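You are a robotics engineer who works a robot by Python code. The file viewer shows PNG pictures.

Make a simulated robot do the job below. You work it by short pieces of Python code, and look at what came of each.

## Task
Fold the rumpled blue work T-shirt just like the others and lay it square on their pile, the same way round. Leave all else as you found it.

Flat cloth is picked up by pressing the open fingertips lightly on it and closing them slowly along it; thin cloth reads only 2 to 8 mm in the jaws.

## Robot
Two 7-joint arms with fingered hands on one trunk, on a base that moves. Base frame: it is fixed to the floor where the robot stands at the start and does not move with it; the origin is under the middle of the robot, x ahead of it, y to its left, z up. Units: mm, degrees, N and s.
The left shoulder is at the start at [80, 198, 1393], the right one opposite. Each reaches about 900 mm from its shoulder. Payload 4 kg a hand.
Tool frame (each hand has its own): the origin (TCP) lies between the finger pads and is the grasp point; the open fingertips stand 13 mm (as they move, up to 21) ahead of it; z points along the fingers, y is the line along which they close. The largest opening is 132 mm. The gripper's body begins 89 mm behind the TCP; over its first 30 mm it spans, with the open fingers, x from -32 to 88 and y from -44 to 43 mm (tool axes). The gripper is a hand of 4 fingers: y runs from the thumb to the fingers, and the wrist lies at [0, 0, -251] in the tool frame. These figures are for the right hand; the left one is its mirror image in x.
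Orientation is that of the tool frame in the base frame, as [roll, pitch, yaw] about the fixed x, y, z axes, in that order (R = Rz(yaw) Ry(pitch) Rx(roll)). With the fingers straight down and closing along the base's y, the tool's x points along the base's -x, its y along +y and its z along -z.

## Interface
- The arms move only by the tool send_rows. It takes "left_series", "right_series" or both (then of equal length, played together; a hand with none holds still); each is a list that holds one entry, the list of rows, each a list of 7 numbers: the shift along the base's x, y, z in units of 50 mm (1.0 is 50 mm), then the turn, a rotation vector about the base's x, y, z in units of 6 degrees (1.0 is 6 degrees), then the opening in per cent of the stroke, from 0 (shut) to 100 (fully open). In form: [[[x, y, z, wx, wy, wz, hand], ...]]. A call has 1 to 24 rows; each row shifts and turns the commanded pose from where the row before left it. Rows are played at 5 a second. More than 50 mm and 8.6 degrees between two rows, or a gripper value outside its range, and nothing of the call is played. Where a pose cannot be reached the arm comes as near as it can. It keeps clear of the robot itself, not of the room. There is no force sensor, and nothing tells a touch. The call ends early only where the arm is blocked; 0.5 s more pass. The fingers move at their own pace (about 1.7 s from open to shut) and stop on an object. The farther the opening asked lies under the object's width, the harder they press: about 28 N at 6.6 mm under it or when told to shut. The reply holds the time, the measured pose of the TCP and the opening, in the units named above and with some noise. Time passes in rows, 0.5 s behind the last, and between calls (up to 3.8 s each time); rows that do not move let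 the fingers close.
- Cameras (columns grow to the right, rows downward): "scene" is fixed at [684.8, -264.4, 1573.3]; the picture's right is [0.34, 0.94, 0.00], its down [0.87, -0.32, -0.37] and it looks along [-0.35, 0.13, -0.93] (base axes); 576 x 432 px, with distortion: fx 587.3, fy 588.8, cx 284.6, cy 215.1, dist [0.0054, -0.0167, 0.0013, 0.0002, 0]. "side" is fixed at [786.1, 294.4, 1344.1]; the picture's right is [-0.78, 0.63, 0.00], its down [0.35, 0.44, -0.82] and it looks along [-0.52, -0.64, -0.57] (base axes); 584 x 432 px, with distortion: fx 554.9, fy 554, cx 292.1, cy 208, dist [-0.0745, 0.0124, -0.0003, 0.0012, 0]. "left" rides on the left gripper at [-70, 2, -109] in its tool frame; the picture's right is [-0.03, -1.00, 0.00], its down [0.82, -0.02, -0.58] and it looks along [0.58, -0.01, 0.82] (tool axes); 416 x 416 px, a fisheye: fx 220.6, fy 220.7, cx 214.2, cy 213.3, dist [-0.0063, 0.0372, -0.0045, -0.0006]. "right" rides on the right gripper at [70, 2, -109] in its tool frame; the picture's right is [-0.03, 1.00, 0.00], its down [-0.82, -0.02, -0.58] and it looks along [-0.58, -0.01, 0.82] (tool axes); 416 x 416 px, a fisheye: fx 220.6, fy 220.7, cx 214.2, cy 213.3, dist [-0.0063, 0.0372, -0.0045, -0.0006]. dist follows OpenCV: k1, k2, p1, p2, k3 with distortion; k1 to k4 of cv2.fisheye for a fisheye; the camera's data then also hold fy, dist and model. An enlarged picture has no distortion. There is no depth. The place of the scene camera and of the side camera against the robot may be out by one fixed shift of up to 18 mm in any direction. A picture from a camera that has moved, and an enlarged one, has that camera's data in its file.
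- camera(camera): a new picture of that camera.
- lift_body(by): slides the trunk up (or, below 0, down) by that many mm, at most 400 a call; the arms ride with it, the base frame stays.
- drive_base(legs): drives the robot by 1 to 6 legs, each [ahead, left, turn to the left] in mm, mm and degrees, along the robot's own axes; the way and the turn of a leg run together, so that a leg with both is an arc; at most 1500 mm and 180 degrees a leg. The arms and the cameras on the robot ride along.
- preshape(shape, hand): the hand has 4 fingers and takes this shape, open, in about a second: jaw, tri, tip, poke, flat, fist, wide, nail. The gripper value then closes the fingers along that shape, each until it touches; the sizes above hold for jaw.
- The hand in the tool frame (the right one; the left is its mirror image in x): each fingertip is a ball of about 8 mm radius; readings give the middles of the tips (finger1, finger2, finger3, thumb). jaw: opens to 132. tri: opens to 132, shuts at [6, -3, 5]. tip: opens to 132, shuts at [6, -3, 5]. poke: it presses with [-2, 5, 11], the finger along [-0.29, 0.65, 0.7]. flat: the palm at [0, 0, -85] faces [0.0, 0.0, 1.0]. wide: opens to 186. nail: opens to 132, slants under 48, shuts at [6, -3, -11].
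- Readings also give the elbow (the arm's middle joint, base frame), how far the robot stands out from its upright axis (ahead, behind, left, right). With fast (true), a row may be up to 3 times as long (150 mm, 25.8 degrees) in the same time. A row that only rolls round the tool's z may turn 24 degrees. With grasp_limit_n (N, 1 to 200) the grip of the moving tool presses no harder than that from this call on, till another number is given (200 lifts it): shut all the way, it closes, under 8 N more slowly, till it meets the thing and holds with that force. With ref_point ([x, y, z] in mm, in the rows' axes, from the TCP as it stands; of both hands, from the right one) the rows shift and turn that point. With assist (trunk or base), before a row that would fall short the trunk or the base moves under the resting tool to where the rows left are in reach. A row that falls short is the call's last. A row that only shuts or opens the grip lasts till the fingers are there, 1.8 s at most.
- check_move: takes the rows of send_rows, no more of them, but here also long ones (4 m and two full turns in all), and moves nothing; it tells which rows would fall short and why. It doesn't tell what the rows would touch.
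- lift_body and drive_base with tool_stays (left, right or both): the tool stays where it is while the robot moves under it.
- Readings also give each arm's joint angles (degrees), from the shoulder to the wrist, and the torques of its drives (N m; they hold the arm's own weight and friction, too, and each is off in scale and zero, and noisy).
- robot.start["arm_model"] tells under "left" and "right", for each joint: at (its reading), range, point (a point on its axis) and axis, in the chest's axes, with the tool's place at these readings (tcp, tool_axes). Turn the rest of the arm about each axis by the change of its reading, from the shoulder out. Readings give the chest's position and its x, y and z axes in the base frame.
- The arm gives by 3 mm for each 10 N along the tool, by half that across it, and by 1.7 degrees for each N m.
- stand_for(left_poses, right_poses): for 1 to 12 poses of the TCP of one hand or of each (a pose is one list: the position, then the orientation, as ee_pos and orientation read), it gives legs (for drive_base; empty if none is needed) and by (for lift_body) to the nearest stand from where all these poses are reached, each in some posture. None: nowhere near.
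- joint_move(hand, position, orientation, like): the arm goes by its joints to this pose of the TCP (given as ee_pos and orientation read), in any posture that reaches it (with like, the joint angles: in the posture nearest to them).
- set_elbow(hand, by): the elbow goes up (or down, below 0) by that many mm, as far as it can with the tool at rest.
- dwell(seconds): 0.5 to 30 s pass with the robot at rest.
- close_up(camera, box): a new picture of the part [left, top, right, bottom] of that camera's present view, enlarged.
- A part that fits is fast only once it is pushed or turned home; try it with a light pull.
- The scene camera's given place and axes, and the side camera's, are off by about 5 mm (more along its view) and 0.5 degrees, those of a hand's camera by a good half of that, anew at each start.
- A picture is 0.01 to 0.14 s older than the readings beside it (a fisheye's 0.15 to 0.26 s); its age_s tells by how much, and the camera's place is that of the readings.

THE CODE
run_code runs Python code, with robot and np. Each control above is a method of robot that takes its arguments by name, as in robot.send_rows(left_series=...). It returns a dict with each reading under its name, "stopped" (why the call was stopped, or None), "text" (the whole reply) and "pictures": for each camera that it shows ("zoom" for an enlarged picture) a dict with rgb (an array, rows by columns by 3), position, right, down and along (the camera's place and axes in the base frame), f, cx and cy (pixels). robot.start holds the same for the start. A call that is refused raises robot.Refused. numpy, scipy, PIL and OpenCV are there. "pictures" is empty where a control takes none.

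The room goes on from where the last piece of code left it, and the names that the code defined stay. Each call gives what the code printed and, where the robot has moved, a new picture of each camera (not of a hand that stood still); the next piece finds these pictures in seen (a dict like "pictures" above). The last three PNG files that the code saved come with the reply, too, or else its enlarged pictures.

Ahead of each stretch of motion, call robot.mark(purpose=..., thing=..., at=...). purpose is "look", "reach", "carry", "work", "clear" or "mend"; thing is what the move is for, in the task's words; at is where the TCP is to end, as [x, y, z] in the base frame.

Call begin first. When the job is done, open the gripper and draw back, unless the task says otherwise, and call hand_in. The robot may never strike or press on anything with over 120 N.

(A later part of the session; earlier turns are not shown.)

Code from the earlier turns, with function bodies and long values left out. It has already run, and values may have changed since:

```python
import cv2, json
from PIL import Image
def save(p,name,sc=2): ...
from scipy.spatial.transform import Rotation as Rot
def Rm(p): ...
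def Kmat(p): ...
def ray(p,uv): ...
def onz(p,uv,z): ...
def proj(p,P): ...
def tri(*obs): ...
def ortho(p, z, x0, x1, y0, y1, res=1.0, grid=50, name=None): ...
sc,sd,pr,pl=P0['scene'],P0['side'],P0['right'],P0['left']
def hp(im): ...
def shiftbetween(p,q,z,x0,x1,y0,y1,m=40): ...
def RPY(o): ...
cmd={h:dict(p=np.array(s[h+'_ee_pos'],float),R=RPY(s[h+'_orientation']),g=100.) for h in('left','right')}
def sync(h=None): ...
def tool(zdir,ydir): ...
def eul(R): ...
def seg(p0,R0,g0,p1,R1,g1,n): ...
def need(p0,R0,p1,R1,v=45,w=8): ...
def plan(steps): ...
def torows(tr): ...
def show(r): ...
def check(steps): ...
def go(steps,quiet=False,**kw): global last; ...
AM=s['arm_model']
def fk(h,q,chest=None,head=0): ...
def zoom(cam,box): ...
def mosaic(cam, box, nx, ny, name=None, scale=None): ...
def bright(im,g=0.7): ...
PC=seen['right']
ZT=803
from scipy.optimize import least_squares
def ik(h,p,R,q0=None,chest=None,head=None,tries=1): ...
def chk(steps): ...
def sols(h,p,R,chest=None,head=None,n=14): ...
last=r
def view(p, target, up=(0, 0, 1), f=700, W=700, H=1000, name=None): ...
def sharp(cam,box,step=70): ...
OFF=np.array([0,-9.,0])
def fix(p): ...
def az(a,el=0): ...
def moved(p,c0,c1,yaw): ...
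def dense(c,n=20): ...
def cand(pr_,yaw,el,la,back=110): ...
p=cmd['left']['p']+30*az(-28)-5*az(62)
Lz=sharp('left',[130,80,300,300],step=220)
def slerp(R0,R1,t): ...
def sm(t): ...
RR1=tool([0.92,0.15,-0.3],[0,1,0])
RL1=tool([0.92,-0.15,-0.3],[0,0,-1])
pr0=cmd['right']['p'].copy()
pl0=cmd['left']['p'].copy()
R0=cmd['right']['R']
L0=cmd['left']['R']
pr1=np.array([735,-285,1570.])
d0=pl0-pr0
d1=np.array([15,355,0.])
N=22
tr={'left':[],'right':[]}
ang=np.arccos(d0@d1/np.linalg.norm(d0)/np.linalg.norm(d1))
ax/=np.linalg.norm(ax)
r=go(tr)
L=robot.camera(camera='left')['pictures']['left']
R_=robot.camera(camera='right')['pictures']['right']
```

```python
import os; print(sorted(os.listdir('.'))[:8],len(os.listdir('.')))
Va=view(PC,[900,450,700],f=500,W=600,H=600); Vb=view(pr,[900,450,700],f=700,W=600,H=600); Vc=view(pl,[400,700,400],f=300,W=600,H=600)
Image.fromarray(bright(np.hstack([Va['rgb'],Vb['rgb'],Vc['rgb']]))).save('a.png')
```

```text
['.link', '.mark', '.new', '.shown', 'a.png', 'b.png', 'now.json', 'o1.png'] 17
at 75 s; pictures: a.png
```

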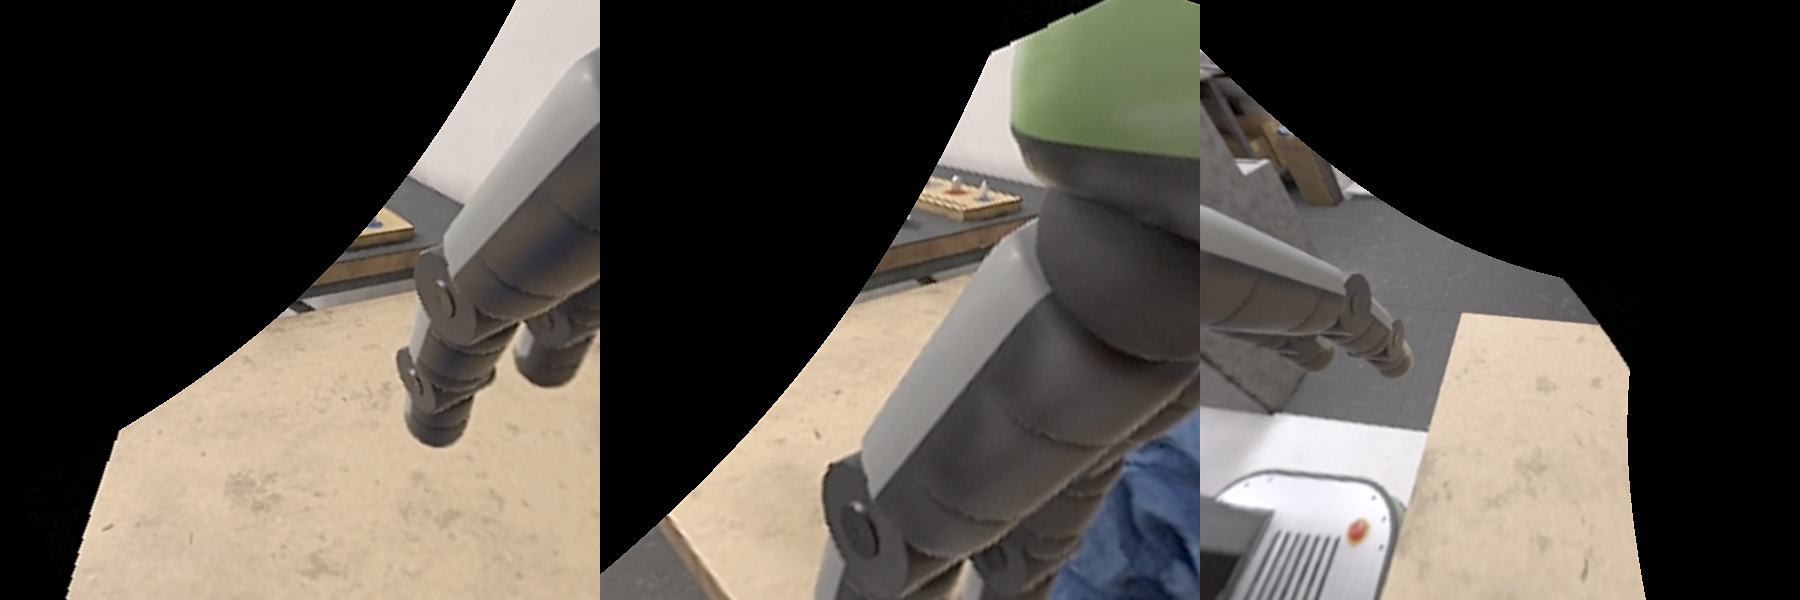

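```python
print(tri((Va,(412,229)),(Vb,(421,198))))
for z in (780,803,830,860):
    print(z,onz(Va,[(335,261),(415,250)],z).round().tolist(),onz(Vb,[(290,248),(400,222)],z).round().tolist())
print('table left edge',onz(Va,[(275,318),(405,294)],ZT).round().tolist(),onz(Vb,[(258,303),(375,275)],ZT).round().tolist(),onz(Vc,[(262,313),(398,324)],ZT).round().tolist())
print('block behind',onz(fix(sc),[(382,33),(450,20),(365,0)],0).round().tolist())
```

```text
(array([998. , 305.8, 867.3]), [2.1, 2.1])
780 [[943.0, 413.0, 780.0], [1079.0, 399.0, 780.0]] [[894.0, 466.0, 780.0], [1133.0, 464.0, 780.0]]
803 [[922.0, 372.0, 803.0], [1048.0, 358.0, 803.0]] [[847.0, 408.0, 803.0], [1067.0, 406.0, 803.0]]
830 [[896.0, 323.0, 830.0], [1013.0, 311.0, 830.0]] [[791.0, 339.0, 830.0], [991.0, 337.0, 830.0]]
860 [[868.0, 269.0, 860.0], [973.0, 258.0, 860.0]] [[729.0, 262.0, 860.0], [905.0, 261.0, 860.0]]
table left edge [[789.0, 264.0, 803.0], [962.0, 252.0, 803.0]] [[688.0, 269.0, 803.0], [855.0, 252.0, 803.0]] [[394.0, 278.0, 803.0], [543.0, 275.0, 803.0]]
block behind [[-400.0, 467.0, 0.0], [-371.0, 700.0, 0.0], [-546.0, 468.0, 0.0]]
at 75 s; pictures: none, as the robot has not moved
```

```python
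S1=mosaic('side',[0,0,260,400],1,2,scale=1100); S2=zoom('scene',[480,350,576,432])
Lq=sharp('left',[0,40,130,340],step=130); Vq=view(Lq,[760,-50,1200],up=(1,0,0),f=500,W=700,H=700)
h=800; f_=lambda im:cv2.resize(im,(int(im.shape[1]*h/im.shape[0]),h))
Image.fromarray(bright(np.hstack([f_(S1['rgb']),f_(Vq['rgb'])]))).save('a.png')
print(S1['rgb'].shape)
```

```text
(819, 557, 3)
at 76 s; pictures: a.png
```

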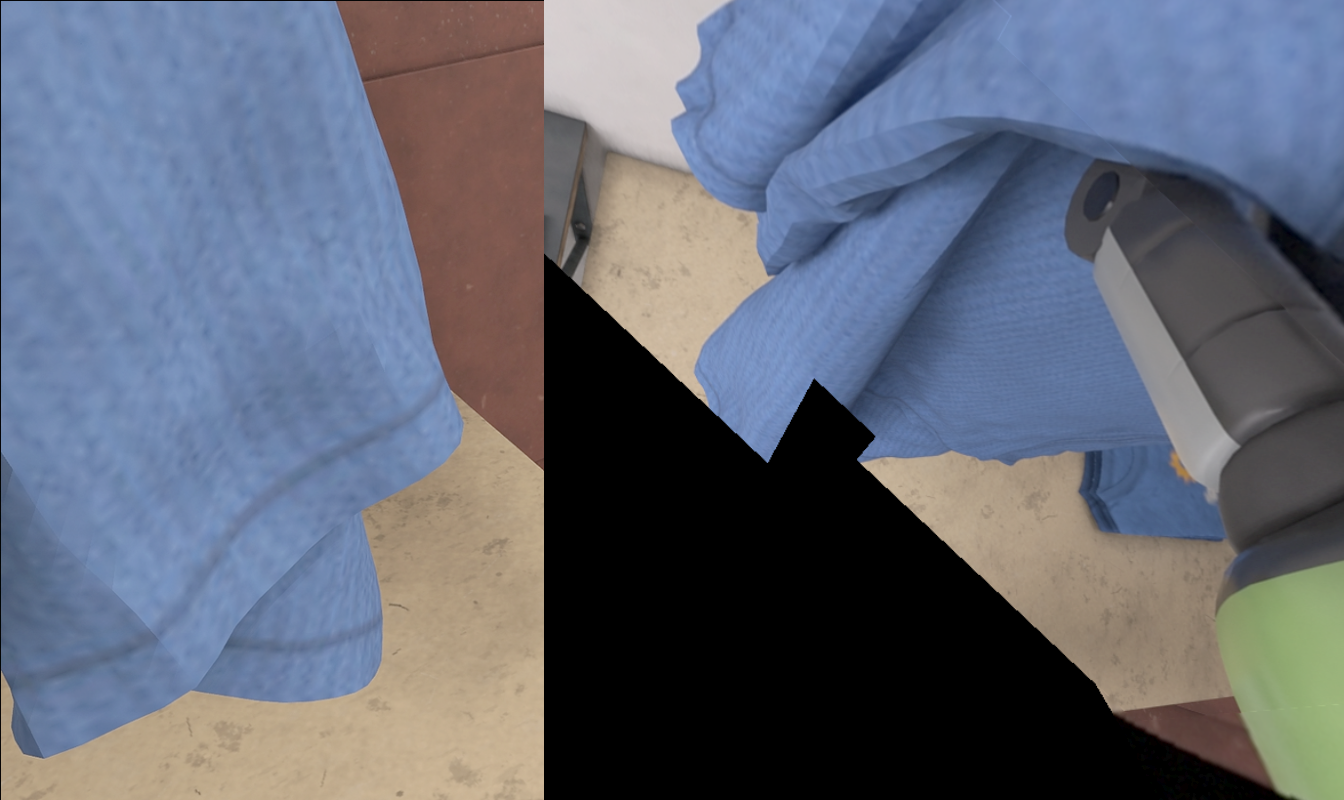

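```python
Lq=sharp('left',[0,100,110,330],step=60); Vq=view(Lq,[740,-80,1100],up=(1,0,0),f=900,W=1000,H=600)
im=bright(Vq['rgb'],0.6).copy()
k=S1['rgb'].shape[0]/800
for n,(u,c) in enumerate([((40*k,757*k),(255,0,0)),((460*k,440*k),(0,255,0)),((375*k,685*k),(255,255,0))]):
    d=ray(fix(S1),u)[0]; o=fix(S1)['position']
    for t in range(200,700,50):
        X=o+d*t; w=proj(Vq,X); cv2.circle(im,(int(w[0]),int(w[1])),3,c,-1); cv2.putText(im,str(int(X[2])),(int(w[0])+3,int(w[1])),0,0.35,c,1)
sc2=seen['scene']; 
for u in [(495,430),(530,413),(574,396)]:
    d=ray(fix(sc2),u)[0]; o=fix(sc2)['position']
    for t in range(400,800,50):
        X=o+d*t; w=proj(Vq,X); cv2.circle(im,(int(w[0]),int(w[1])),3,(255,0,255),-1)
        if u[0]==530: cv2.putText(im,str(int(X[2])),(int(w[0])+3,int(w[1])),0,0.35,(255,255,255),1)
Image.fromarray(im).save('a.png')
```

```text
at 76 s; pictures: a.png
```

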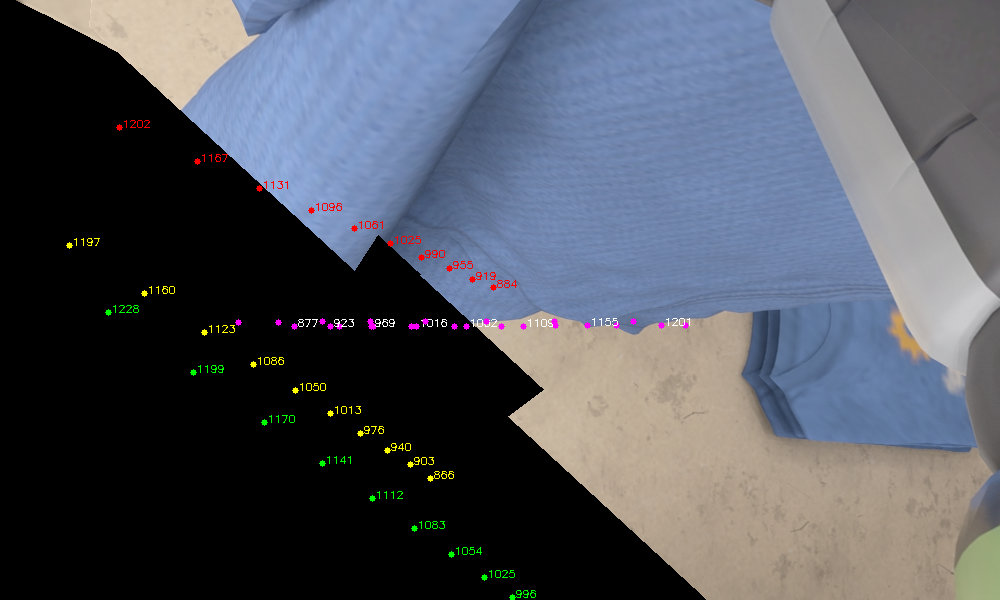

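```python
def toolx(zdir,xdir):
    z=np.array(zdir,float); z/=np.linalg.norm(z); x=np.array(xdir,float); x-=z*(x@z); x/=np.linalg.norm(x)
    return Rot.from_matrix(np.stack([x,np.cross(z,x),z],1))
def pair(c,a,d=355):
    u=az(90+a); c=np.array(c,float); return c+u*d/2,c-u*d/2
l1,r1=pair([760,20,1530],45); l2,r2=pair([715,150,1470],82); l3,r3=pair([705,-130,1100],85); l4,r4=pair([695,-400,850],85)
W=[dict(left=(l1,toolx([0.75,-0.35,-0.55],az(-55)),0),right=(r1,tool(az(30,-18),az(120)),0),v=35,w=6),
   dict(left=(l2,toolx([0.35,-0.7,-0.6],az(-5)),0),right=(r2,tool(az(50,-18),az(140)),0),v=35,w=6),
   dict(left=(l3,toolx([0.15,-0.5,-0.85],az(-5)),0),right=(r3,tool(az(35,-40),az(135)),0),v=35,w=6),
   dict(left=(l4,toolx([0.1,-0.55,-0.85],az(-5)),0),right=(r4,tool(az(15,-45),az(115)),0),v=35,w=6)]
for n in (1,2,3,4): chk(W[:n])
```

```text
8 rows: left hand would fall short: row 8 (row 8: joint 3, 6 at its end (1 is at the shoulder); short by 19.0 mm and 5.0 degrees; the last pose is in reach with the trunk moved by -150.0 mm) | right hand would fall short: row 8 (row 8: joint 5 at its end (1 is at the shoulder); short by 16.0 mm and 2.0 degrees; another posture of the arm reaches the last pose)
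25 rows: left hand would fall short: row 5, 6, 7, 8, 9, 10, 11, 12, 13 (row 5: joint 3, 6 at its end (1 is at the shoulder); short by 26.0 mm and 11.0 degrees; no clear posture reaches the last pose from here; it does with the base 71.0 mm ahead and 71.0 to the left; it does with the tool turned by [-1.0, -10.0, 11.0] degrees about the base axes) | right hand would fall short: row 5, 6, 7, 8, 9, 10, 11, 12, 13 (row 5: joint 5 at its end (1 is at the shoulder); short by 26.0 mm and 3.0 degrees; another posture of the arm reaches the last pose)
39 rows: left hand would fall short: row 5, 6, 7, 8, 9, 10, 11, 12, 13, 14, 15, 16, 17, 18, 19, 20 (row 5: joint 3, 6 at its end (1 is at the shoulder); short by 26.0 mm and 11.0 degrees; another posture of the arm reaches the last pose) | right hand would fall short: row 5, 6, 7, 8, 9, 10, 11, 12, 13, 14, 15, 16, 17, 18, 19, 20 (row 5: joint 5 at its end (1 is at the shoulder); short by 26.0 mm and 3.0 degrees; another posture of the arm reaches the last pose)
50 rows: left hand would fall short: row 3, 4, 5, 6, 7, 8, 9, 10, 11, 12, 13, 14, 15, 16, 17 (row 3: joint 3, 6 at its end (1 is at the shoulder); short by 19.0 mm and 5.0 degrees; another posture of the arm reaches the last pose) | right hand would fall short: row 3, 4, 5, 6, 7, 8, 9, 10, 11, 12, 13, 14, 15, 16, 17 (row 3: joint 3, 5 at its end (1 is at the shoulder); short by 12.0 mm and 2.0 degrees; another posture of the arm reaches the last pose)
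at 76 s; pictures: scene, side
```

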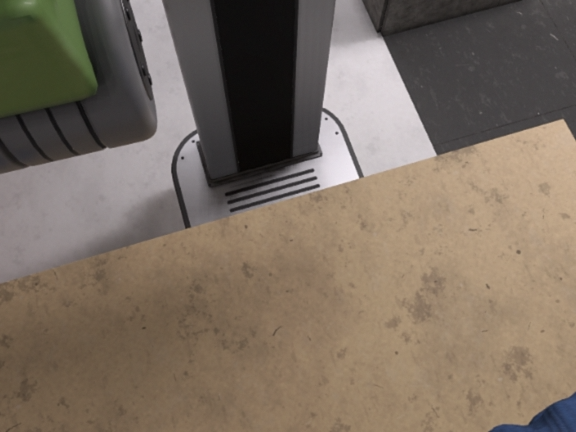

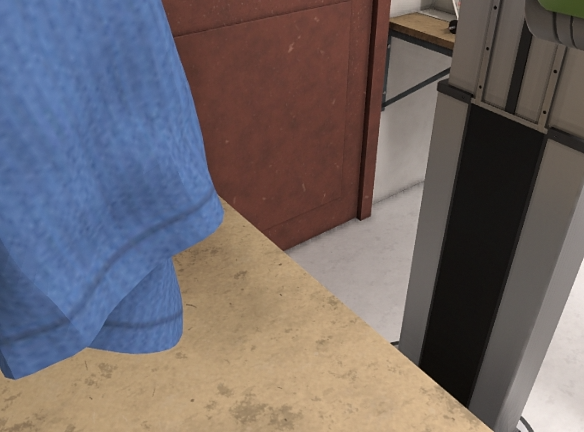

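```python
print('column foot',tri((fix(sc),(232,132)),(pl,(259,207))),tri((fix(sc),(338,100)),(pl,(192,204))),'base front',tri((fix(sc),(360,168)),(pl,(193,159))))
MD={h:dict(a=np.array(AM[h]['axis'])/np.linalg.norm(AM[h]['axis'],axis=1,keepdims=True),c=np.array(AM[h]['point']),at=np.array(AM[h]['at']),tcp=np.array(AM[h]['tcp']),T=np.array(AM[h]['tool_axes']).T,rg=np.array(AM[h]['range'])) for h in AM}
for m in MD.values():
    m['K']=np.array([[[0,-a[2],a[1]],[a[2],0,-a[0]],[-a[1],a[0],0]] for a in m['a']]); m['K2']=m['K']@m['K']
def fkf(h,q,base):
    m=MD[h]; th=np.radians(q-m['at']); Rs=np.eye(3)+np.sin(th)[:,None,None]*m['K']+(1-np.cos(th))[:,None,None]*m['K2']
    c,s_=np.cos(np.radians(base[2])),np.sin(np.radians(base[2])); R=np.array([[c,-s_,0],[s_,c,0],[0,0,1.]]); t=np.array([base[0],base[1],base[3]])+R@[4,3,0]; pts=np.zeros((7,3))
    for i in range(7):
        pts[i]=R@m['c'][i]+t; t=t+R@(m['c'][i]-Rs[i]@m['c'][i]); R=R@Rs[i]
    return R@m['tcp']+t,R@m['T'],pts
def balls(h,p,Q,pts):
    w=pts[5]; sg=1 if h=='right' else -1
    B=[pts[2],pts[3],pts[3]*0.6+w*0.4,pts[3]*0.3+w*0.7,w,p-Q[:,2]*180,p-Q[:,2]*115,p-Q[:,2]*45,p+Q@[75*sg,0,-109]]
    return np.array(B),np.array([65,65,50,50,70,45,50,45,25.])
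def curbase(): return list(last['robot x, y, heading'])+[last['chest position'][2]]
def bodyclear(B,rad,base):
    c,s_=np.cos(np.radians(base[2])),np.sin(np.radians(base[2])); d=B-[base[0],base[1],0]; x=d[:,0]*c+d[:,1]*s_; y=-d[:,0]*s_+d[:,1]*c
    return np.hypot(np.maximum(np.abs(x+70)-90,0),np.maximum(np.abs(y)-85,0))-rad
def solve(tg,base,q0,wo=0.35,wq=0.08):
    # tg: {hand:(p,R preferred,weight)}
    hs=list(tg); x0=np.concatenate([np.clip(q0[h],MD[h]['rg'][:,0]+2.1,MD[h]['rg'][:,1]-2.1) for h in hs])
    lo=np.concatenate([MD[h]['rg'][:,0]+2 for h in hs]); hi=np.concatenate([MD[h]['rg'][:,1]-2 for h in hs])
    def f(x):
        res=[]; BB=[]
        for i,h in enumerate(hs):
            q=x[7*i:7*i+7]; p,Q,pts=fkf(h,q,base); B,rad=balls(h,p,Q,pts); BB.append((B,rad)); w=tg[h][2] if len(tg[h])>2 else wo
            res+=[(p-tg[h][0])*2,(Q-tg[h][1].as_matrix()).ravel()*40*w,(q-q0[h])*wq,np.maximum(MD[h]['rg'][:,0]+14-q,0)*1.0,np.maximum(q-MD[h]['rg'][:,1]+14,0)*1.0,
                  np.maximum(25-bodyclear(B,rad,base),0)*0.7,np.maximum(ZT+25+rad[:5]-B[:5,2],0)*(B[:5,0]>300),[max(-25-q[1],0)]]
        if len(hs)==2:
            D=np.linalg.norm(BB[0][0][:,None]-BB[1][0][None],axis=2)-BB[0][1][:,None]-BB[1][1][None]; res.append(np.maximum(35-D,0).ravel()*0.7)
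        return np.concatenate(res)
    o=least_squares(f,x0,bounds=(lo,hi),max_nfev=40); out={}
    for i,h in enumerate(hs):
        q=o.x[7*i:7*i+7]; p,Q,pts=fkf(h,q,base); R=Rot.from_matrix(Q)
        out[h]=dict(q=q,R=R,err=np.linalg.norm(p-tg[h][0]),dev=np.degrees((R*tg[h][1].inv()).magnitude()),B=balls(h,p,Q,pts))
    out['gap']=(np.linalg.norm(out[hs[0]]['B'][0][:,None]-out[hs[1]]['B'][0][None],axis=2)-out[hs[0]]['B'][1][:,None]-out[hs[1]]['B'][1][None]).min() if len(hs)==2 else 999
    return out
def qnow(): return {h:np.array(last[h+'_joint angles']) for h in AM}
def rep(o):
    print('  '+' | '.join('%s e%.0f d%.0f z%s q%s'%(h[0],o[h]['err'],o[h]['dev'],o[h]['R'].as_matrix()[:,2].round(2).tolist(),o[h]['q'].round().astype(int).tolist()) for h in('left','right') if h in o),'gap %.0f'%o['gap'])
def laypath(bases):
    q=qnow(); outs=[]
    for (c,a,RLp,RRp),b in zip(WP,bases):
        l,r_=pair(c,a); o=solve(dict(left=(l,RLp),right=(r_,RRp)),b,q); rep(o); q={h:o[h]['q'] for h in AM}; outs.append(o)
    return outs
WP=[([770,0,1520],45,toolx(az(10,-25),az(-60)),tool(az(35,-15),az(125))),
    ([720,170,1440],85,toolx(az(10,-35),az(-40)),tool(az(50,-20),az(140))),
    ([715,-20,1230],86,toolx(az(10,-55),az(-20)),tool(az(45,-35),az(135))),
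    ([710,-200,1040],87,toolx(az(0,-75),az(-10)),tool(az(35,-45),az(135))),
    ([700,-390,850],87,toolx(az(0,-85),az(-5)),tool(az(25,-50),az(125)))]
for b in ([128,-103,-2.4,1392],[100,-200,25,1392],[130,-330,30,1392]):
    print(b); laypath([b]*5)
```

```text
column foot (array([ -47.1, -143.9,  293.4]), [1.9, 1.9]) (array([-37.9, 135.9, 298.8]), [3.2, 3.2]) base front (array([137.4, 130.8, 247.6]), [4.0, 4.0])
[128, -103, -2.4, 1392]
  l e0 d10 z[0.94, 0.21, -0.26] q[-4, 13, 82, 94, 42, -150, -114] | r e0 d18 z[0.88, 0.29, -0.39] q[-15, 68, 19, 69, 151, 107, 47] gap 197
  l e0 d23 z[0.91, 0.34, -0.23] q[6, -17, 82, 126, 44, -150, -101] | r e0 d21 z[0.82, 0.43, -0.38] q[-38, 81, -1, 48, 152, 72, 68] gap 118
  l e0 d18 z[0.79, 0.06, -0.62] q[-41, -27, 54, 134, 23, -151, -46] | r e0 d19 z[0.66, 0.29, -0.69] q[-23, 58, -2, 74, 151, 100, 44] gap 77
  l e0 d20 z[0.38, -0.31, -0.87] q[-41, -19, 42, 107, 42, -126, -18] | r e0 d26 z[0.33, 0.11, -0.94] q[-8, 62, -11, 53, 153, 102, 26] gap 34
  l e0 d16 z[0.36, -0.02, -0.93] q[-63, 29, 9, 49, 9, -93, 0] | r e0 d29 z[0.47, -0.22, -0.85] q[2, 62, -13, 15, 152, 41, 60] gap 34
[100, -200, 25, 1392]
  l e0 d1 z[0.9, 0.13, -0.42] q[-12, 32, 76, 60, 50, -128, -126] | r e0 d12 z[0.85, 0.39, -0.36] q[10, 59, 27, 76, 151, 115, 45] gap 244
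  l e0 d6 z[0.85, 0.19, -0.49] q[1, 10, 81, 82, 73, -148, -99] | r e0 d16 z[0.77, 0.51, -0.39] q[-14, 75, 4, 55, 151, 79, 65] gap 145
  l e0 d4 z[0.59, 0.05, -0.81] q[-32, -18, 81, 86, 54, -150, -55] | r e0 d13 z[0.64, 0.38, -0.67] q[1, 48, 4, 83, 151, 106, 44] gap 103
  l e0 d14 z[0.23, -0.24, -0.94] q[-46, -10, 63, 66, 53, -127, -34] | r e0 d15 z[0.6, 0.15, -0.79] q[14, 32, -3, 89, 153, 97, 35] gap 34
  l e0 d13 z[0.27, -0.11, -0.96] q[-70, 25, 23, 37, 17, -82, -25] | r e0 d35 z[0.19, -0.13, -0.97] q[27, 61, -12, 22, 152, 71, 43] gap 34
[130, -330, 30, 1392]
  l e0 d1 z[0.89, 0.17, -0.42] q[2, 37, 71, 55, 62, -122, -136] | r e0 d4 z[0.8, 0.5, -0.32] q[3, 55, 31, 73, 150, 108, 52] gap 267
  l e0 d2 z[0.82, 0.17, -0.55] q[18, 20, 81, 60, 82, -136, -117] | r e0 d12 z[0.76, 0.59, -0.29] q[-19, 83, 0, 38, 151, 57, 82] gap 153
  l e0 d4 z[0.6, 0.05, -0.8] q[-12, -18, 81, 86, 68, -148, -71] | r e0 d9 z[0.65, 0.45, -0.62] q[-6, 46, 9, 76, 151, 95, 57] gap 149
  l e0 d3 z[0.26, -0.05, -0.96] q[-40, -19, 68, 73, 51, -136, -41] | r e0 d10 z[0.6, 0.24, -0.77] q[7, 27, 3, 89, 151, 95, 46] gap 70
  l e0 d24 z[0.09, -0.41, -0.91] q[-52, -2, 39, 53, 48, -91, -49] | r e0 d19 z[0.53, -0.04, -0.85] q[21, 23, -8, 78, 152, 72, 52] gap 34
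at 76 s; pictures: none, as the robot has not moved
```

```python
def bodyclear(B,rad,base):
    c,s_=np.cos(np.radians(base[2])),np.sin(np.radians(base[2])); d=B-[base[0],base[1],0]; x=d[:,0]*c+d[:,1]*s_; y=-d[:,0]*s_+d[:,1]*c
    col=np.hypot(np.maximum(np.abs(x+120)-90,0),np.maximum(np.abs(y)-135,0))
    ch=np.sqrt(np.maximum(np.abs(x)-100,0)**2+np.maximum(np.abs(y)-120,0)**2+np.maximum(base[3]-110-B[:,2],0)**2)
    return np.minimum(col,ch)-rad
def leg(to,frm=None):
    b=last['robot x, y, heading'] if frm is None else frm; dth=to[2]-b[2]; d=np.array(to[:2],float)-b[:2]
    th=np.radians(b[2]+dth/2); c,s_=np.cos(th),np.sin(th); v=np.array([c*d[0]+s_*d[1],-s_*d[0]+c*d[1]])
    if abs(dth)>0.1: v*=np.radians(dth/2)/np.sin(np.radians(dth/2))
    return [round(float(v[0]),1),round(float(v[1]),1),round(float(dth),1)]
def drive(to,**kw):
    global last
    r=robot.drive_base(legs=[leg(to)],**kw); last=r; sync(); show(r); return r
WP[0]=([725,70,1520],60,toolx(az(20,-25),az(-50)),tool(az(45,-17),az(135)))
B1=[140,-365,32,1392]
outs=laypath([B1]*5); print(leg(B1))
robot.mark(purpose='work',thing='T-shirt: lay it out flat, back up',at=[700,-390,850])
r=drive(B1)
```

```text
l e0 d1 z[0.85, 0.32, -0.41] q[10, 31, 77, 58, 65, -127, -131] | r e0 d6 z[0.72, 0.6, -0.34] q[-7, 65, 23, 63, 150, 98, 57] gap 246
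  l e0 d2 z[0.81, 0.17, -0.56] q[19, 24, 81, 52, 81, -132, -123] | r e0 d11 z[0.74, 0.61, -0.27] q[-19, 87, -3, 33, 151, 51, 87] gap 158
  l e0 d4 z[0.6, 0.06, -0.8] q[-8, -17, 81, 83, 71, -146, -76] | r e0 d7 z[0.64, 0.47, -0.6] q[-7, 46, 9, 75, 150, 93, 60] gap 161
  l e0 d3 z[0.26, -0.05, -0.96] q[-36, -22, 70, 74, 53, -136, -46] | r e0 d9 z[0.6, 0.27, -0.76] q[6, 26, 4, 89, 151, 93, 50] gap 86
  l e0 d20 z[0.12, -0.33, -0.94] q[-53, -6, 43, 56, 44, -94, -48] | r e0 d17 z[0.54, -0.01, -0.84] q[20, 21, -8, 80, 152, 73, 55] gap 34
[-56.2, -260.5, 34.4]
left [560.5, 123.2, 1568.5] [-107.8, 0.2, -65.1] w 12.8 q [4.8, 31.8, 79.9, 63.5, 57.9, -129.3, -134.5] elb [288.8, -12.0, 1347.9]
right [747.3, -177.7, 1569.8] [170.4, 71.9, -146.5] w 0.0 q [2.4, 46.5, 53.6, 83.9, 136.4, 145.5, 35.9] elb [557.5, -349.7, 1341.7]
base [138.9, -359.8, 31.6] chest [144.7, -361.1, 1392.5] t 78.9 stopped None
at 79 s; pictures: scene, right, left, side
```

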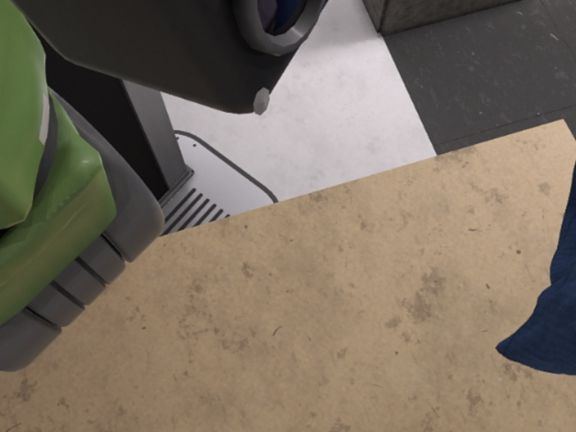

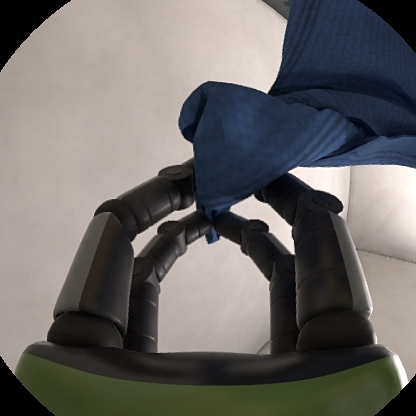

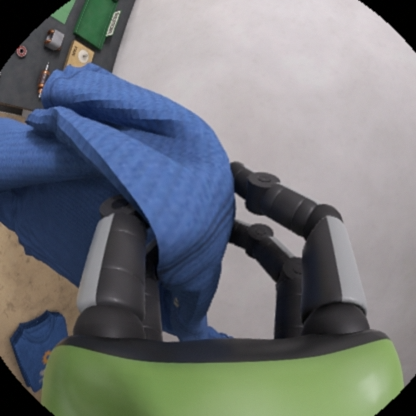

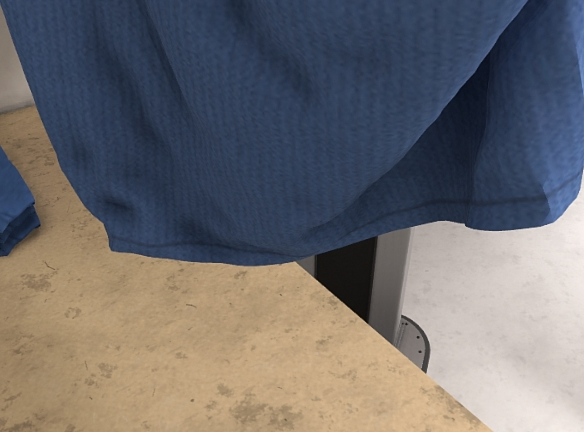

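```python
sc_,sd_=fix(seen['scene']),fix(seen['side'])
print(tri((sc_,(497,348)),(sd_,(110,250))))
Lq=sharp('left',[0,0,140,130],step=140); ortho(Lq['parts'][0],860,450,1200,100,800,1.2,name='a.png')
for u in [(200,262),(300,262),(470,228),(560,222)]:
    print(u,[onz(sd_,u,z).round().tolist() for z in (1000,1050,1100)])
```

```text
(array([ 676.9,  -76.5, 1064.9]), [6.2, 6.2])
(200, 262) [[598.0, -89.0, 1000.0], [626.0, -35.0, 1050.0], [653.0, 20.0, 1100.0]]
(300, 262) [[523.0, -29.0, 1000.0], [561.0, 17.0, 1050.0], [600.0, 63.0, 1100.0]]
(470, 228) [[350.0, 41.0, 1000.0], [413.0, 76.0, 1050.0], [477.0, 112.0, 1100.0]]
(560, 222) [[265.0, 96.0, 1000.0], [340.0, 124.0, 1050.0], [416.0, 151.0, 1100.0]]
at 81 s; pictures: a.png
```

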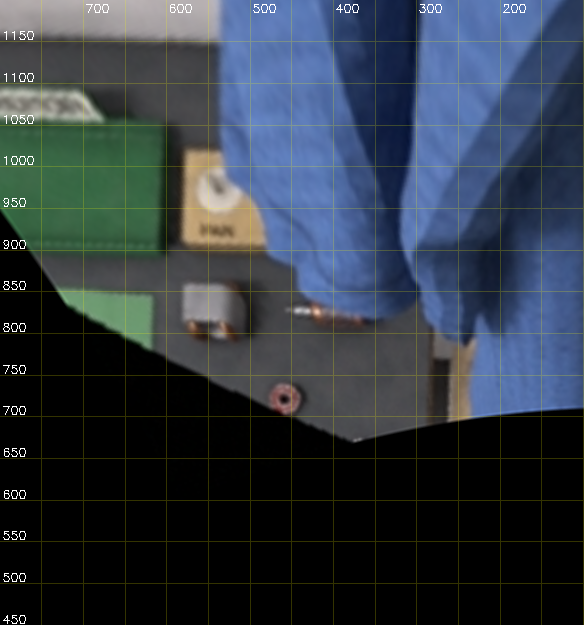

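```python
cs=[[730,70,1500],[725,190,1350],[722,10,1160],[718,-170,990],[715,-345,848]]
WP=[(c,)+w[1:] for c,w in zip(cs,WP)]
outs=laypath([curbase()]*5)
W=[]
for i,(w,o) in enumerate(zip(WP,outs)):
    l,r_=pair(w[0],w[1]); W.append(dict(left=(l,o['left']['R'],0),right=(r_,o['right']['R'],0),v=38,w=6.5))
if chk(W):
    r=go(W)
```

```text
l e0 d1 z[0.85, 0.32, -0.42] q[9, 27, 77, 61, 63, -126, -132] | r e0 d7 z[0.73, 0.59, -0.35] q[-7, 63, 23, 64, 150, 97, 57] gap 243
  l e0 d1 z[0.8, 0.16, -0.58] q[20, 12, 75, 62, 76, -125, -132] | r e0 d11 z[0.74, 0.63, -0.25] q[-19, 83, -6, 28, 151, 36, 96] gap 161
  l e0 d4 z[0.56, 0.05, -0.82] q[-4, -20, 75, 81, 61, -131, -91] | r e0 d10 z[0.68, 0.44, -0.59] q[-10, 46, 5, 68, 151, 77, 71] gap 156
  l e0 d3 z[0.27, -0.05, -0.96] q[-32, -23, 66, 71, 45, -122, -59] | r e0 d11 z[0.63, 0.23, -0.74] q[2, 28, 1, 80, 151, 79, 60] gap 90
  l e0 d15 z[0.17, -0.24, -0.96] q[-50, -8, 46, 54, 38, -93, -51] | r e0 d16 z[0.56, 0.01, -0.83] q[16, 24, -7, 74, 152, 67, 62] gap 34
33 rows: every row is in reach
left [536.5, -333.8, 849.8] [166.9, -11.1, -4.8] w 12.7 q [-49.3, -12.8, 54.4, 48.4, 37.5, -91.0, -52.8] elb [201.0, -178.9, 1127.0]
right [890.4, -352.1, 850.4] [-162.9, 30.1, -147.4] w 0.0 q [14.9, 19.3, 1.7, 69.9, 150.9, 68.1, 63.2] elb [455.4, -443.3, 1090.7]
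base [138.9, -359.8, 31.6] chest [142.2, -360.5, 1392.1] t 90.1 stopped None
at 90 s; pictures: scene, right, left, side
```

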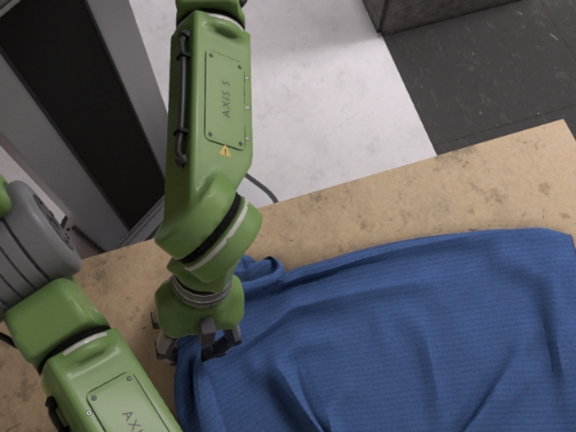

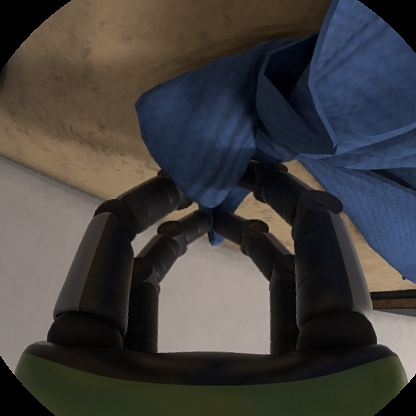

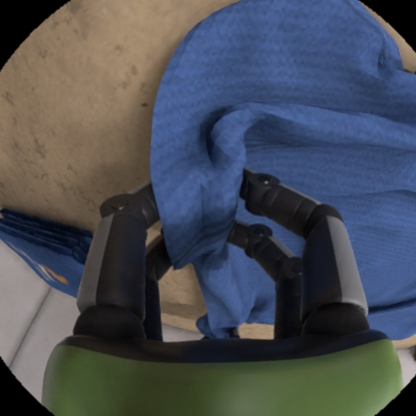

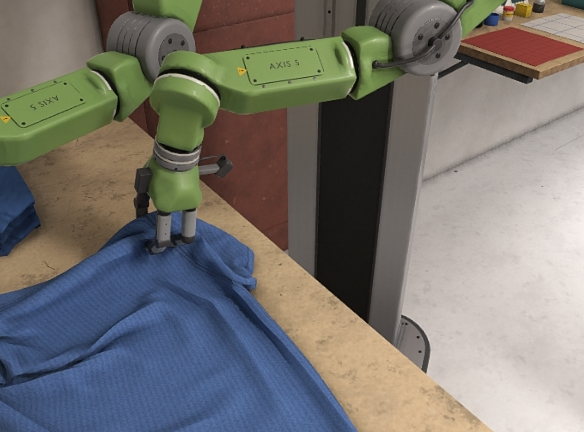

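```python
def multi(ps,z,x0,x1,y0,y1,res=1.0,name=None,grid=50):
    # first picture wins where it has data
    out=None
    for p in ps:
        parts=p['parts'] if 'parts' in p else [p]; im=None
        xs=np.arange(x1,x0,-res); ys=np.arange(y1,y0,-res); X,Y=np.meshgrid(xs,ys,indexing='ij'); P=np.stack([X.ravel(),Y.ravel(),np.full(X.size,z)],1)
        acc=np.zeros(X.shape+(3,),np.float32); wt=np.zeros(X.shape,np.float32)
        for q in parts:
            uv=np.clip(proj(q,P),-5000,5000).astype(np.float32); U=uv[:,0].reshape(X.shape); V=uv[:,1].reshape(X.shape); h,w=q['rgb'].shape[:2]
            m=np.clip(np.minimum(np.minimum(U,w-1-U),np.minimum(V,h-1-V)),0,30)*(1e-3 if (q.get('model') and len(parts)>1) else 1)
            if q.get('model')=='fisheye': m=m*(np.hypot(U-214,V-213)<243)*(V<345)
            acc+=cv2.remap(np.ascontiguousarray(q['rgb']),U,V,cv2.INTER_CUBIC).astype(np.float32)*m[...,None]; wt+=m
        im=np.clip(acc/np.maximum(wt,1e-9)[...,None],0,255).astype(np.uint8)
        if out is None: out=im; have=wt>0
        else: out[~have]=im[~have]; have|=wt>0
    im=bright(out); ov=im.copy()
    gx=np.arange(np.ceil(x0/grid)*grid,x1,grid); gy=np.arange(np.ceil(y0/grid)*grid,y1,grid)
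    for x in gx: cv2.line(ov,(0,int((x1-x)/res)),(im.shape[1],int((x1-x)/res)),(255,255,0),1)
    for y in gy: cv2.line(ov,(int((y1-y)/res),0),(int((y1-y)/res),im.shape[0]),(255,255,0),1)
    im=cv2.addWeighted(im,0.86,ov,0.14,0)
    for x in gx: cv2.putText(im,str(int(x)),(2,int((x1-x)/res)-2),0,0.4,(255,255,255),1)
    for y in gy: cv2.putText(im,str(int(y)),(int((y1-y)/res)+2,12),0,0.4,(255,255,255),1)
    if name: Image.fromarray(im).save(name)
    return im
multi([fix(seen['scene']),fix(seen['side']),seen['left']],ZT+8,330,1150,-560,320,name='a.png');
Image.fromarray(bright(cv2.resize(zoom('right',[120,0,416,290])['rgb'],(800,800),interpolation=cv2.INTER_CUBIC),0.55)).save('b.png')
```

```text
at 91 s; pictures: a.png, b.png
```

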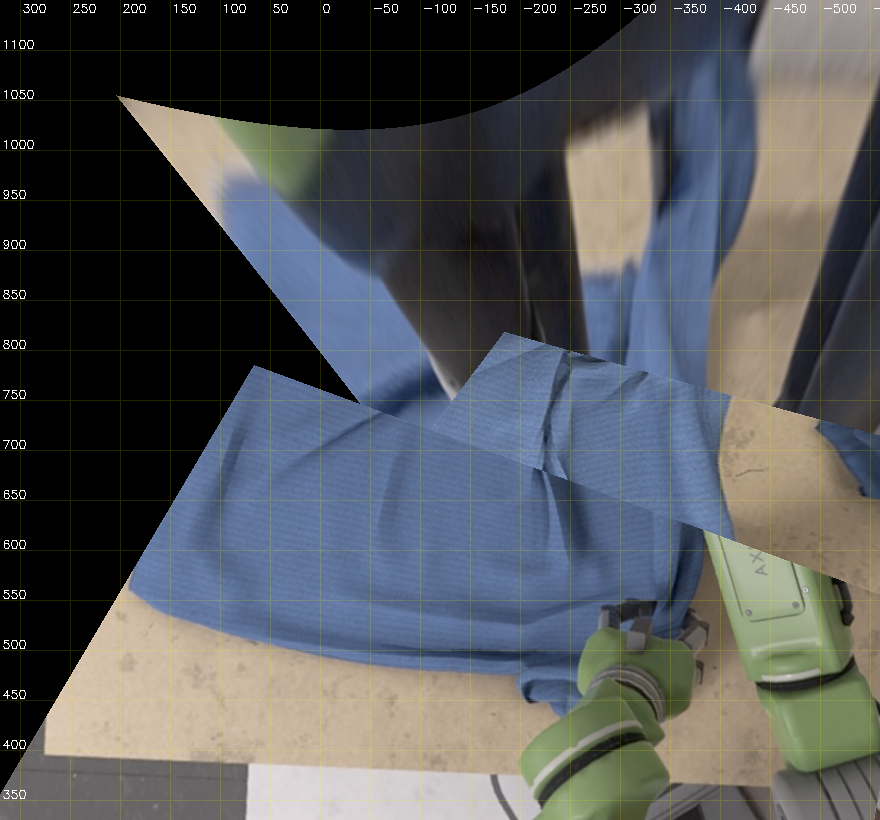

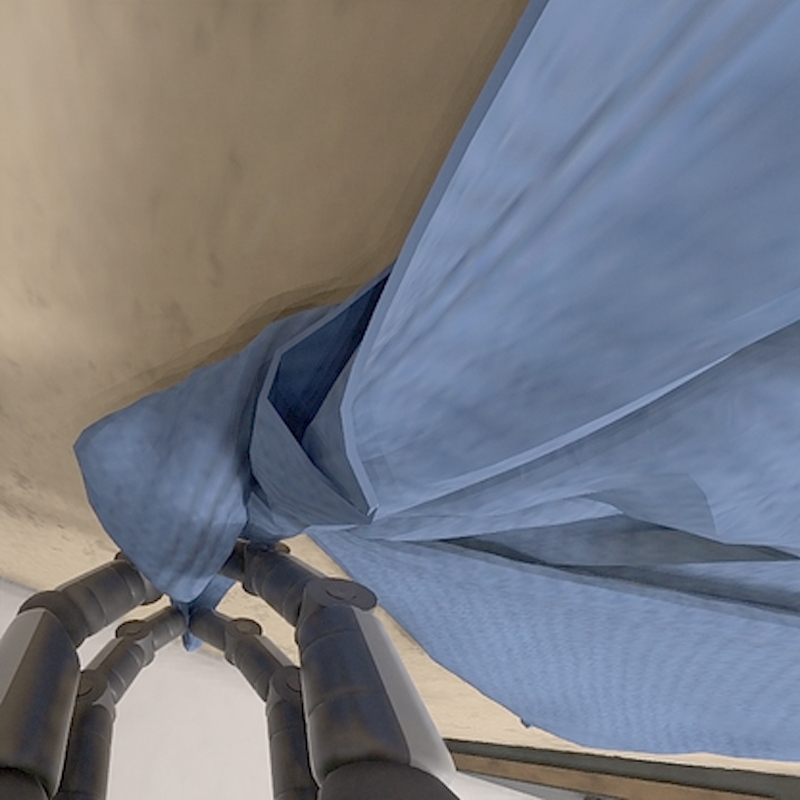

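```python
b=curbase()
o=solve(dict(left=([690,-10,1170],toolx([0.3,0,-1],az(0))),right=([850,-350,1090],tool([0.4,0.1,-1],az(100)))),b,qnow()); rep(o)
W=[dict(left=(None,None,50),right=(None,None,60),n=5),
   dict(left=(cmd['left']['p']+[0,0,90],None,70),right=(cmd['right']['p']+[-25,0,80],None,80),v=30),
   dict(left=([690,-10,1170],o['left']['R'],100),right=([850,-350,1090],o['right']['R'],100))]
if chk(W):
    robot.mark(purpose='clear',thing='T-shirt',at=[690,-10,1170])
    r=go(W)
    LL=sharp('left',[20,0,400,290],step=130); RRs=sharp('right',[80,0,350,230],step=90)
    multi([LL],ZT+8,330,1150,-560,320,name='a.png'); multi([RRs],ZT+15,650,1080,-560,-50,res=0.55,name='b.png')
```

```text
l e0 d4 z[0.35, 0.01, -0.94] q[-17, 24, 66, 32, 49, -127, -58] | r e0 d5 z[0.45, 0.13, -0.88] q[18, 11, 37, 82, 135, 128, 48] gap 257
18 rows: every row is in reach
left [690.3, -6.8, 1171.3] [-179.1, -20.2, 0.5] w 131.4 q [-16.1, 23.5, 67.4, 31.2, 49.9, -127.6, -57.9] elb [330.1, -87.8, 1279.5]
right [851.0, -346.6, 1091.1] [176.8, 27.4, -171.2] w 131.4 q [17.5, 15.4, 28.7, 88.7, 131.9, 132.9, 46.0] elb [495.8, -441.4, 1134.5]
base [138.9, -359.8, 31.6] chest [145.0, -360.0, 1392.2] t 97.7 stopped None
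at 98 s; pictures: scene, right, left, side, a.png, b.png
```

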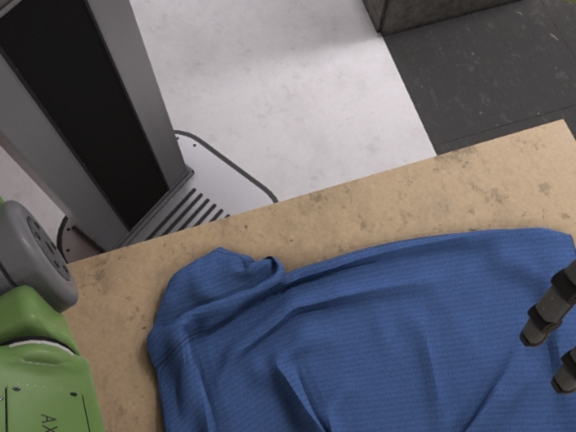

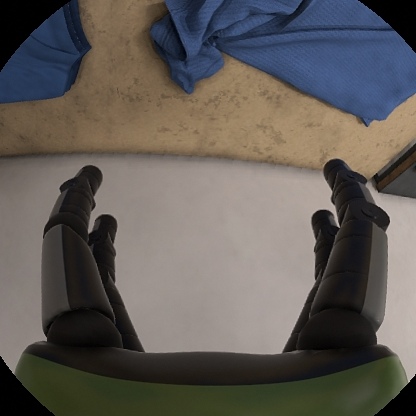

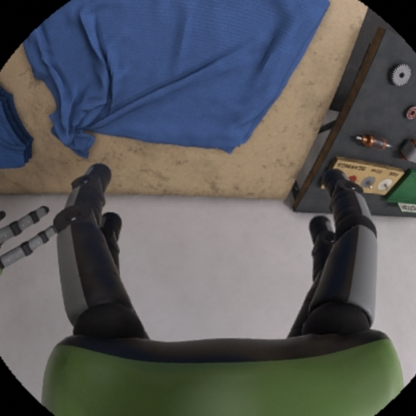

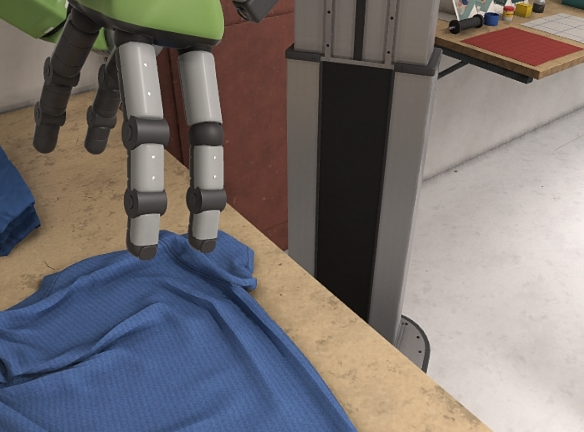

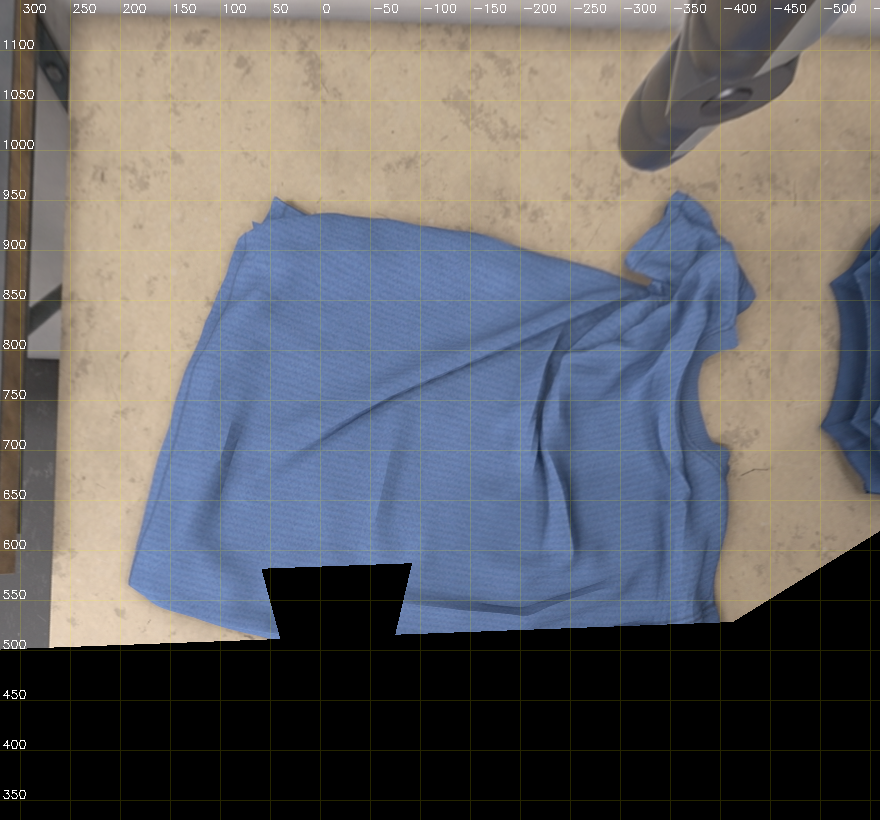

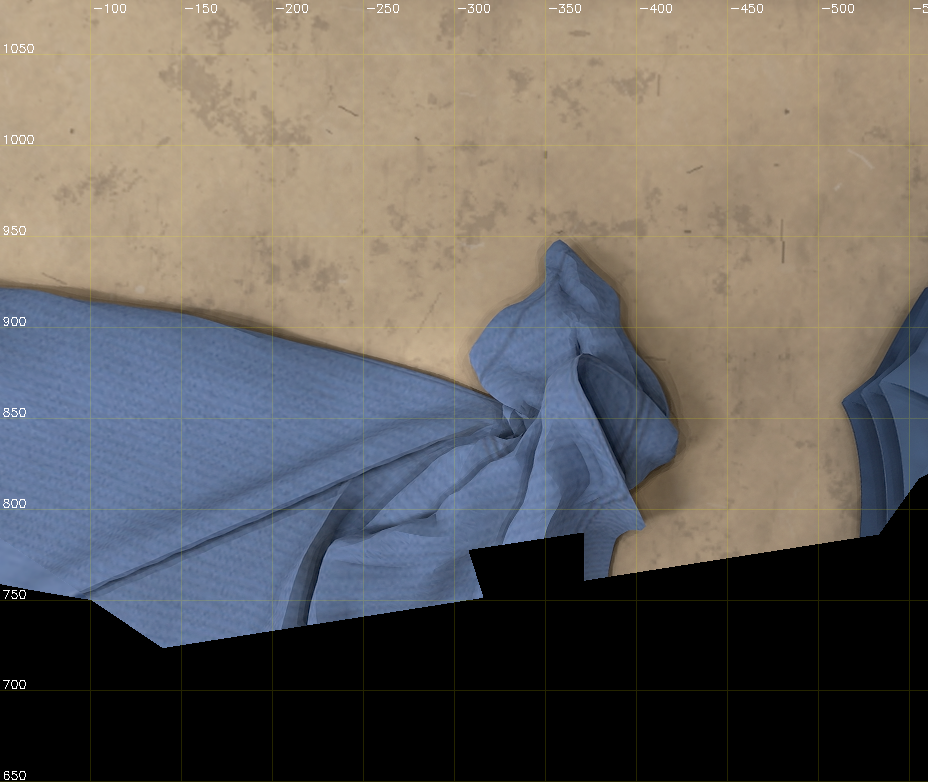

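```python
Ra_=sharp('right',[140,0,250,100],step=55); La_=sharp('left',[40,85,125,165],step=45)
Va=view(Ra_,[865,-355,825],up=(1,0,0),f=1500,W=800,H=800); Vb=view(La_,[865,-355,825],up=(0,0,1),f=2600,W=800,H=800)
Image.fromarray(bright(np.hstack([Va['rgb'],Vb['rgb']]),0.55)).save('a.png')
```

```text
at 98 s; pictures: a.png
```

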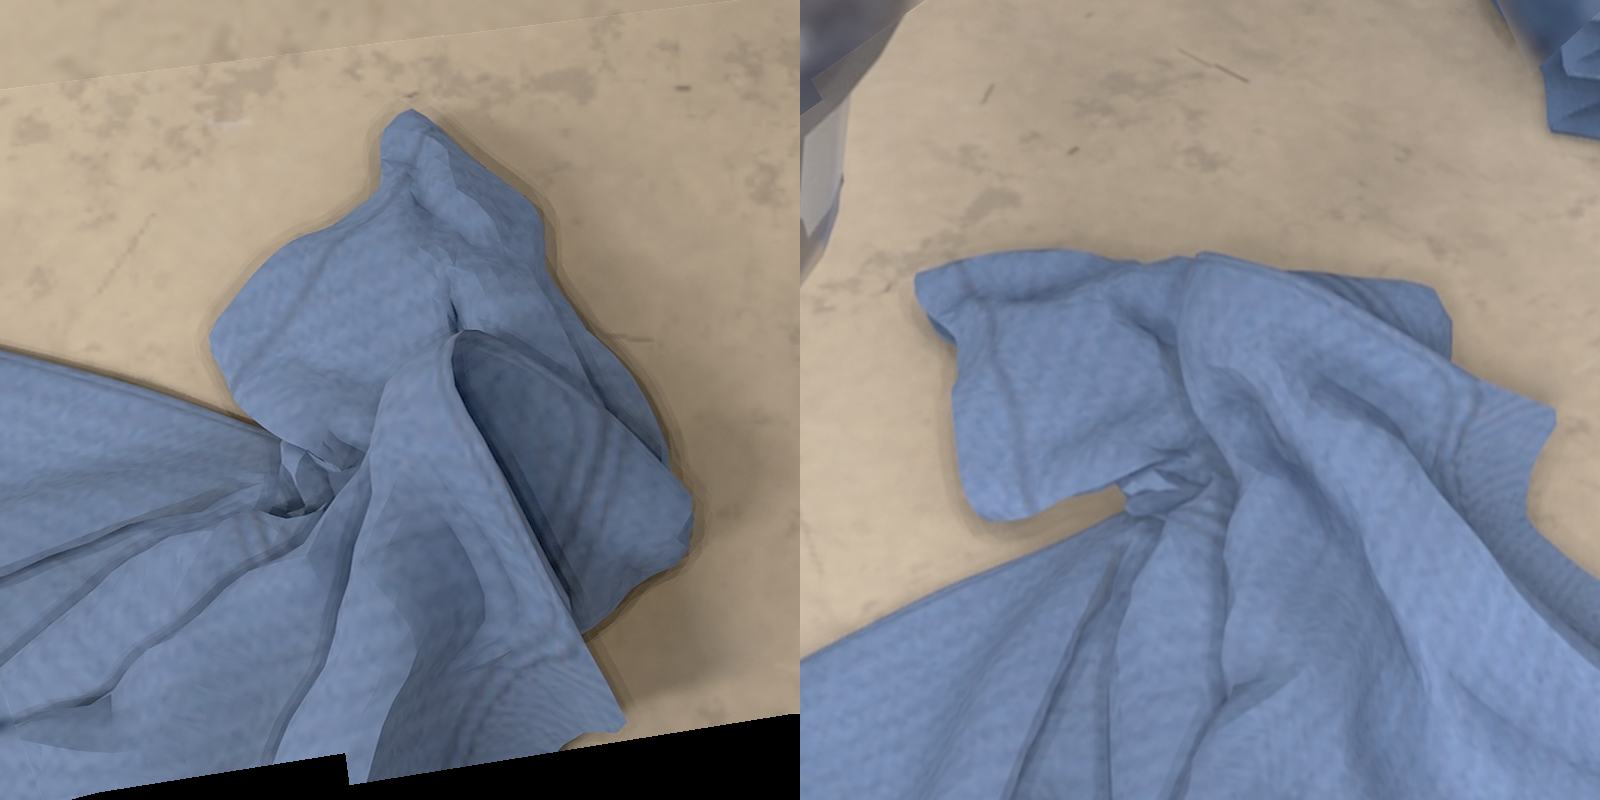

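```python
print('sleeve tip',tri((Va,(412,112)),(Vb,(120,275))),'low corner',tri((Va,(213,340)),(Vb,(185,512))),'apex',tri((Va,(465,332)),(Vb,(402,255))))
Lb_=sharp('left',[200,110,280,170],step=40); Vc=view(Lb_,[920,50,810],up=(1,0,0),f=2400,W=700,H=600)
Sn=sharp('scene',[130,215,576,432],step=112); Sn=dict(position=Sn['position']+OFF,parts=[fix(q) for q in Sn['parts']])
im=multi([Sn],ZT+10,380,720,-430,230,res=0.57)
Image.fromarray(np.hstack([bright(Vc['rgb'],0.55),cv2.resize(im,(im.shape[1],600))])).save('a.png')
```

```text
sleeve tip (array([ 955.3, -356.8,  810.8]), [3.1, 3.1]) low corner (array([ 889.2, -306.8,  809.1]), [1.3, 1.3]) apex (array([ 872.7, -369.4,  854.2]), [3.0, 3.0])
at 98 s; pictures: a.png
```

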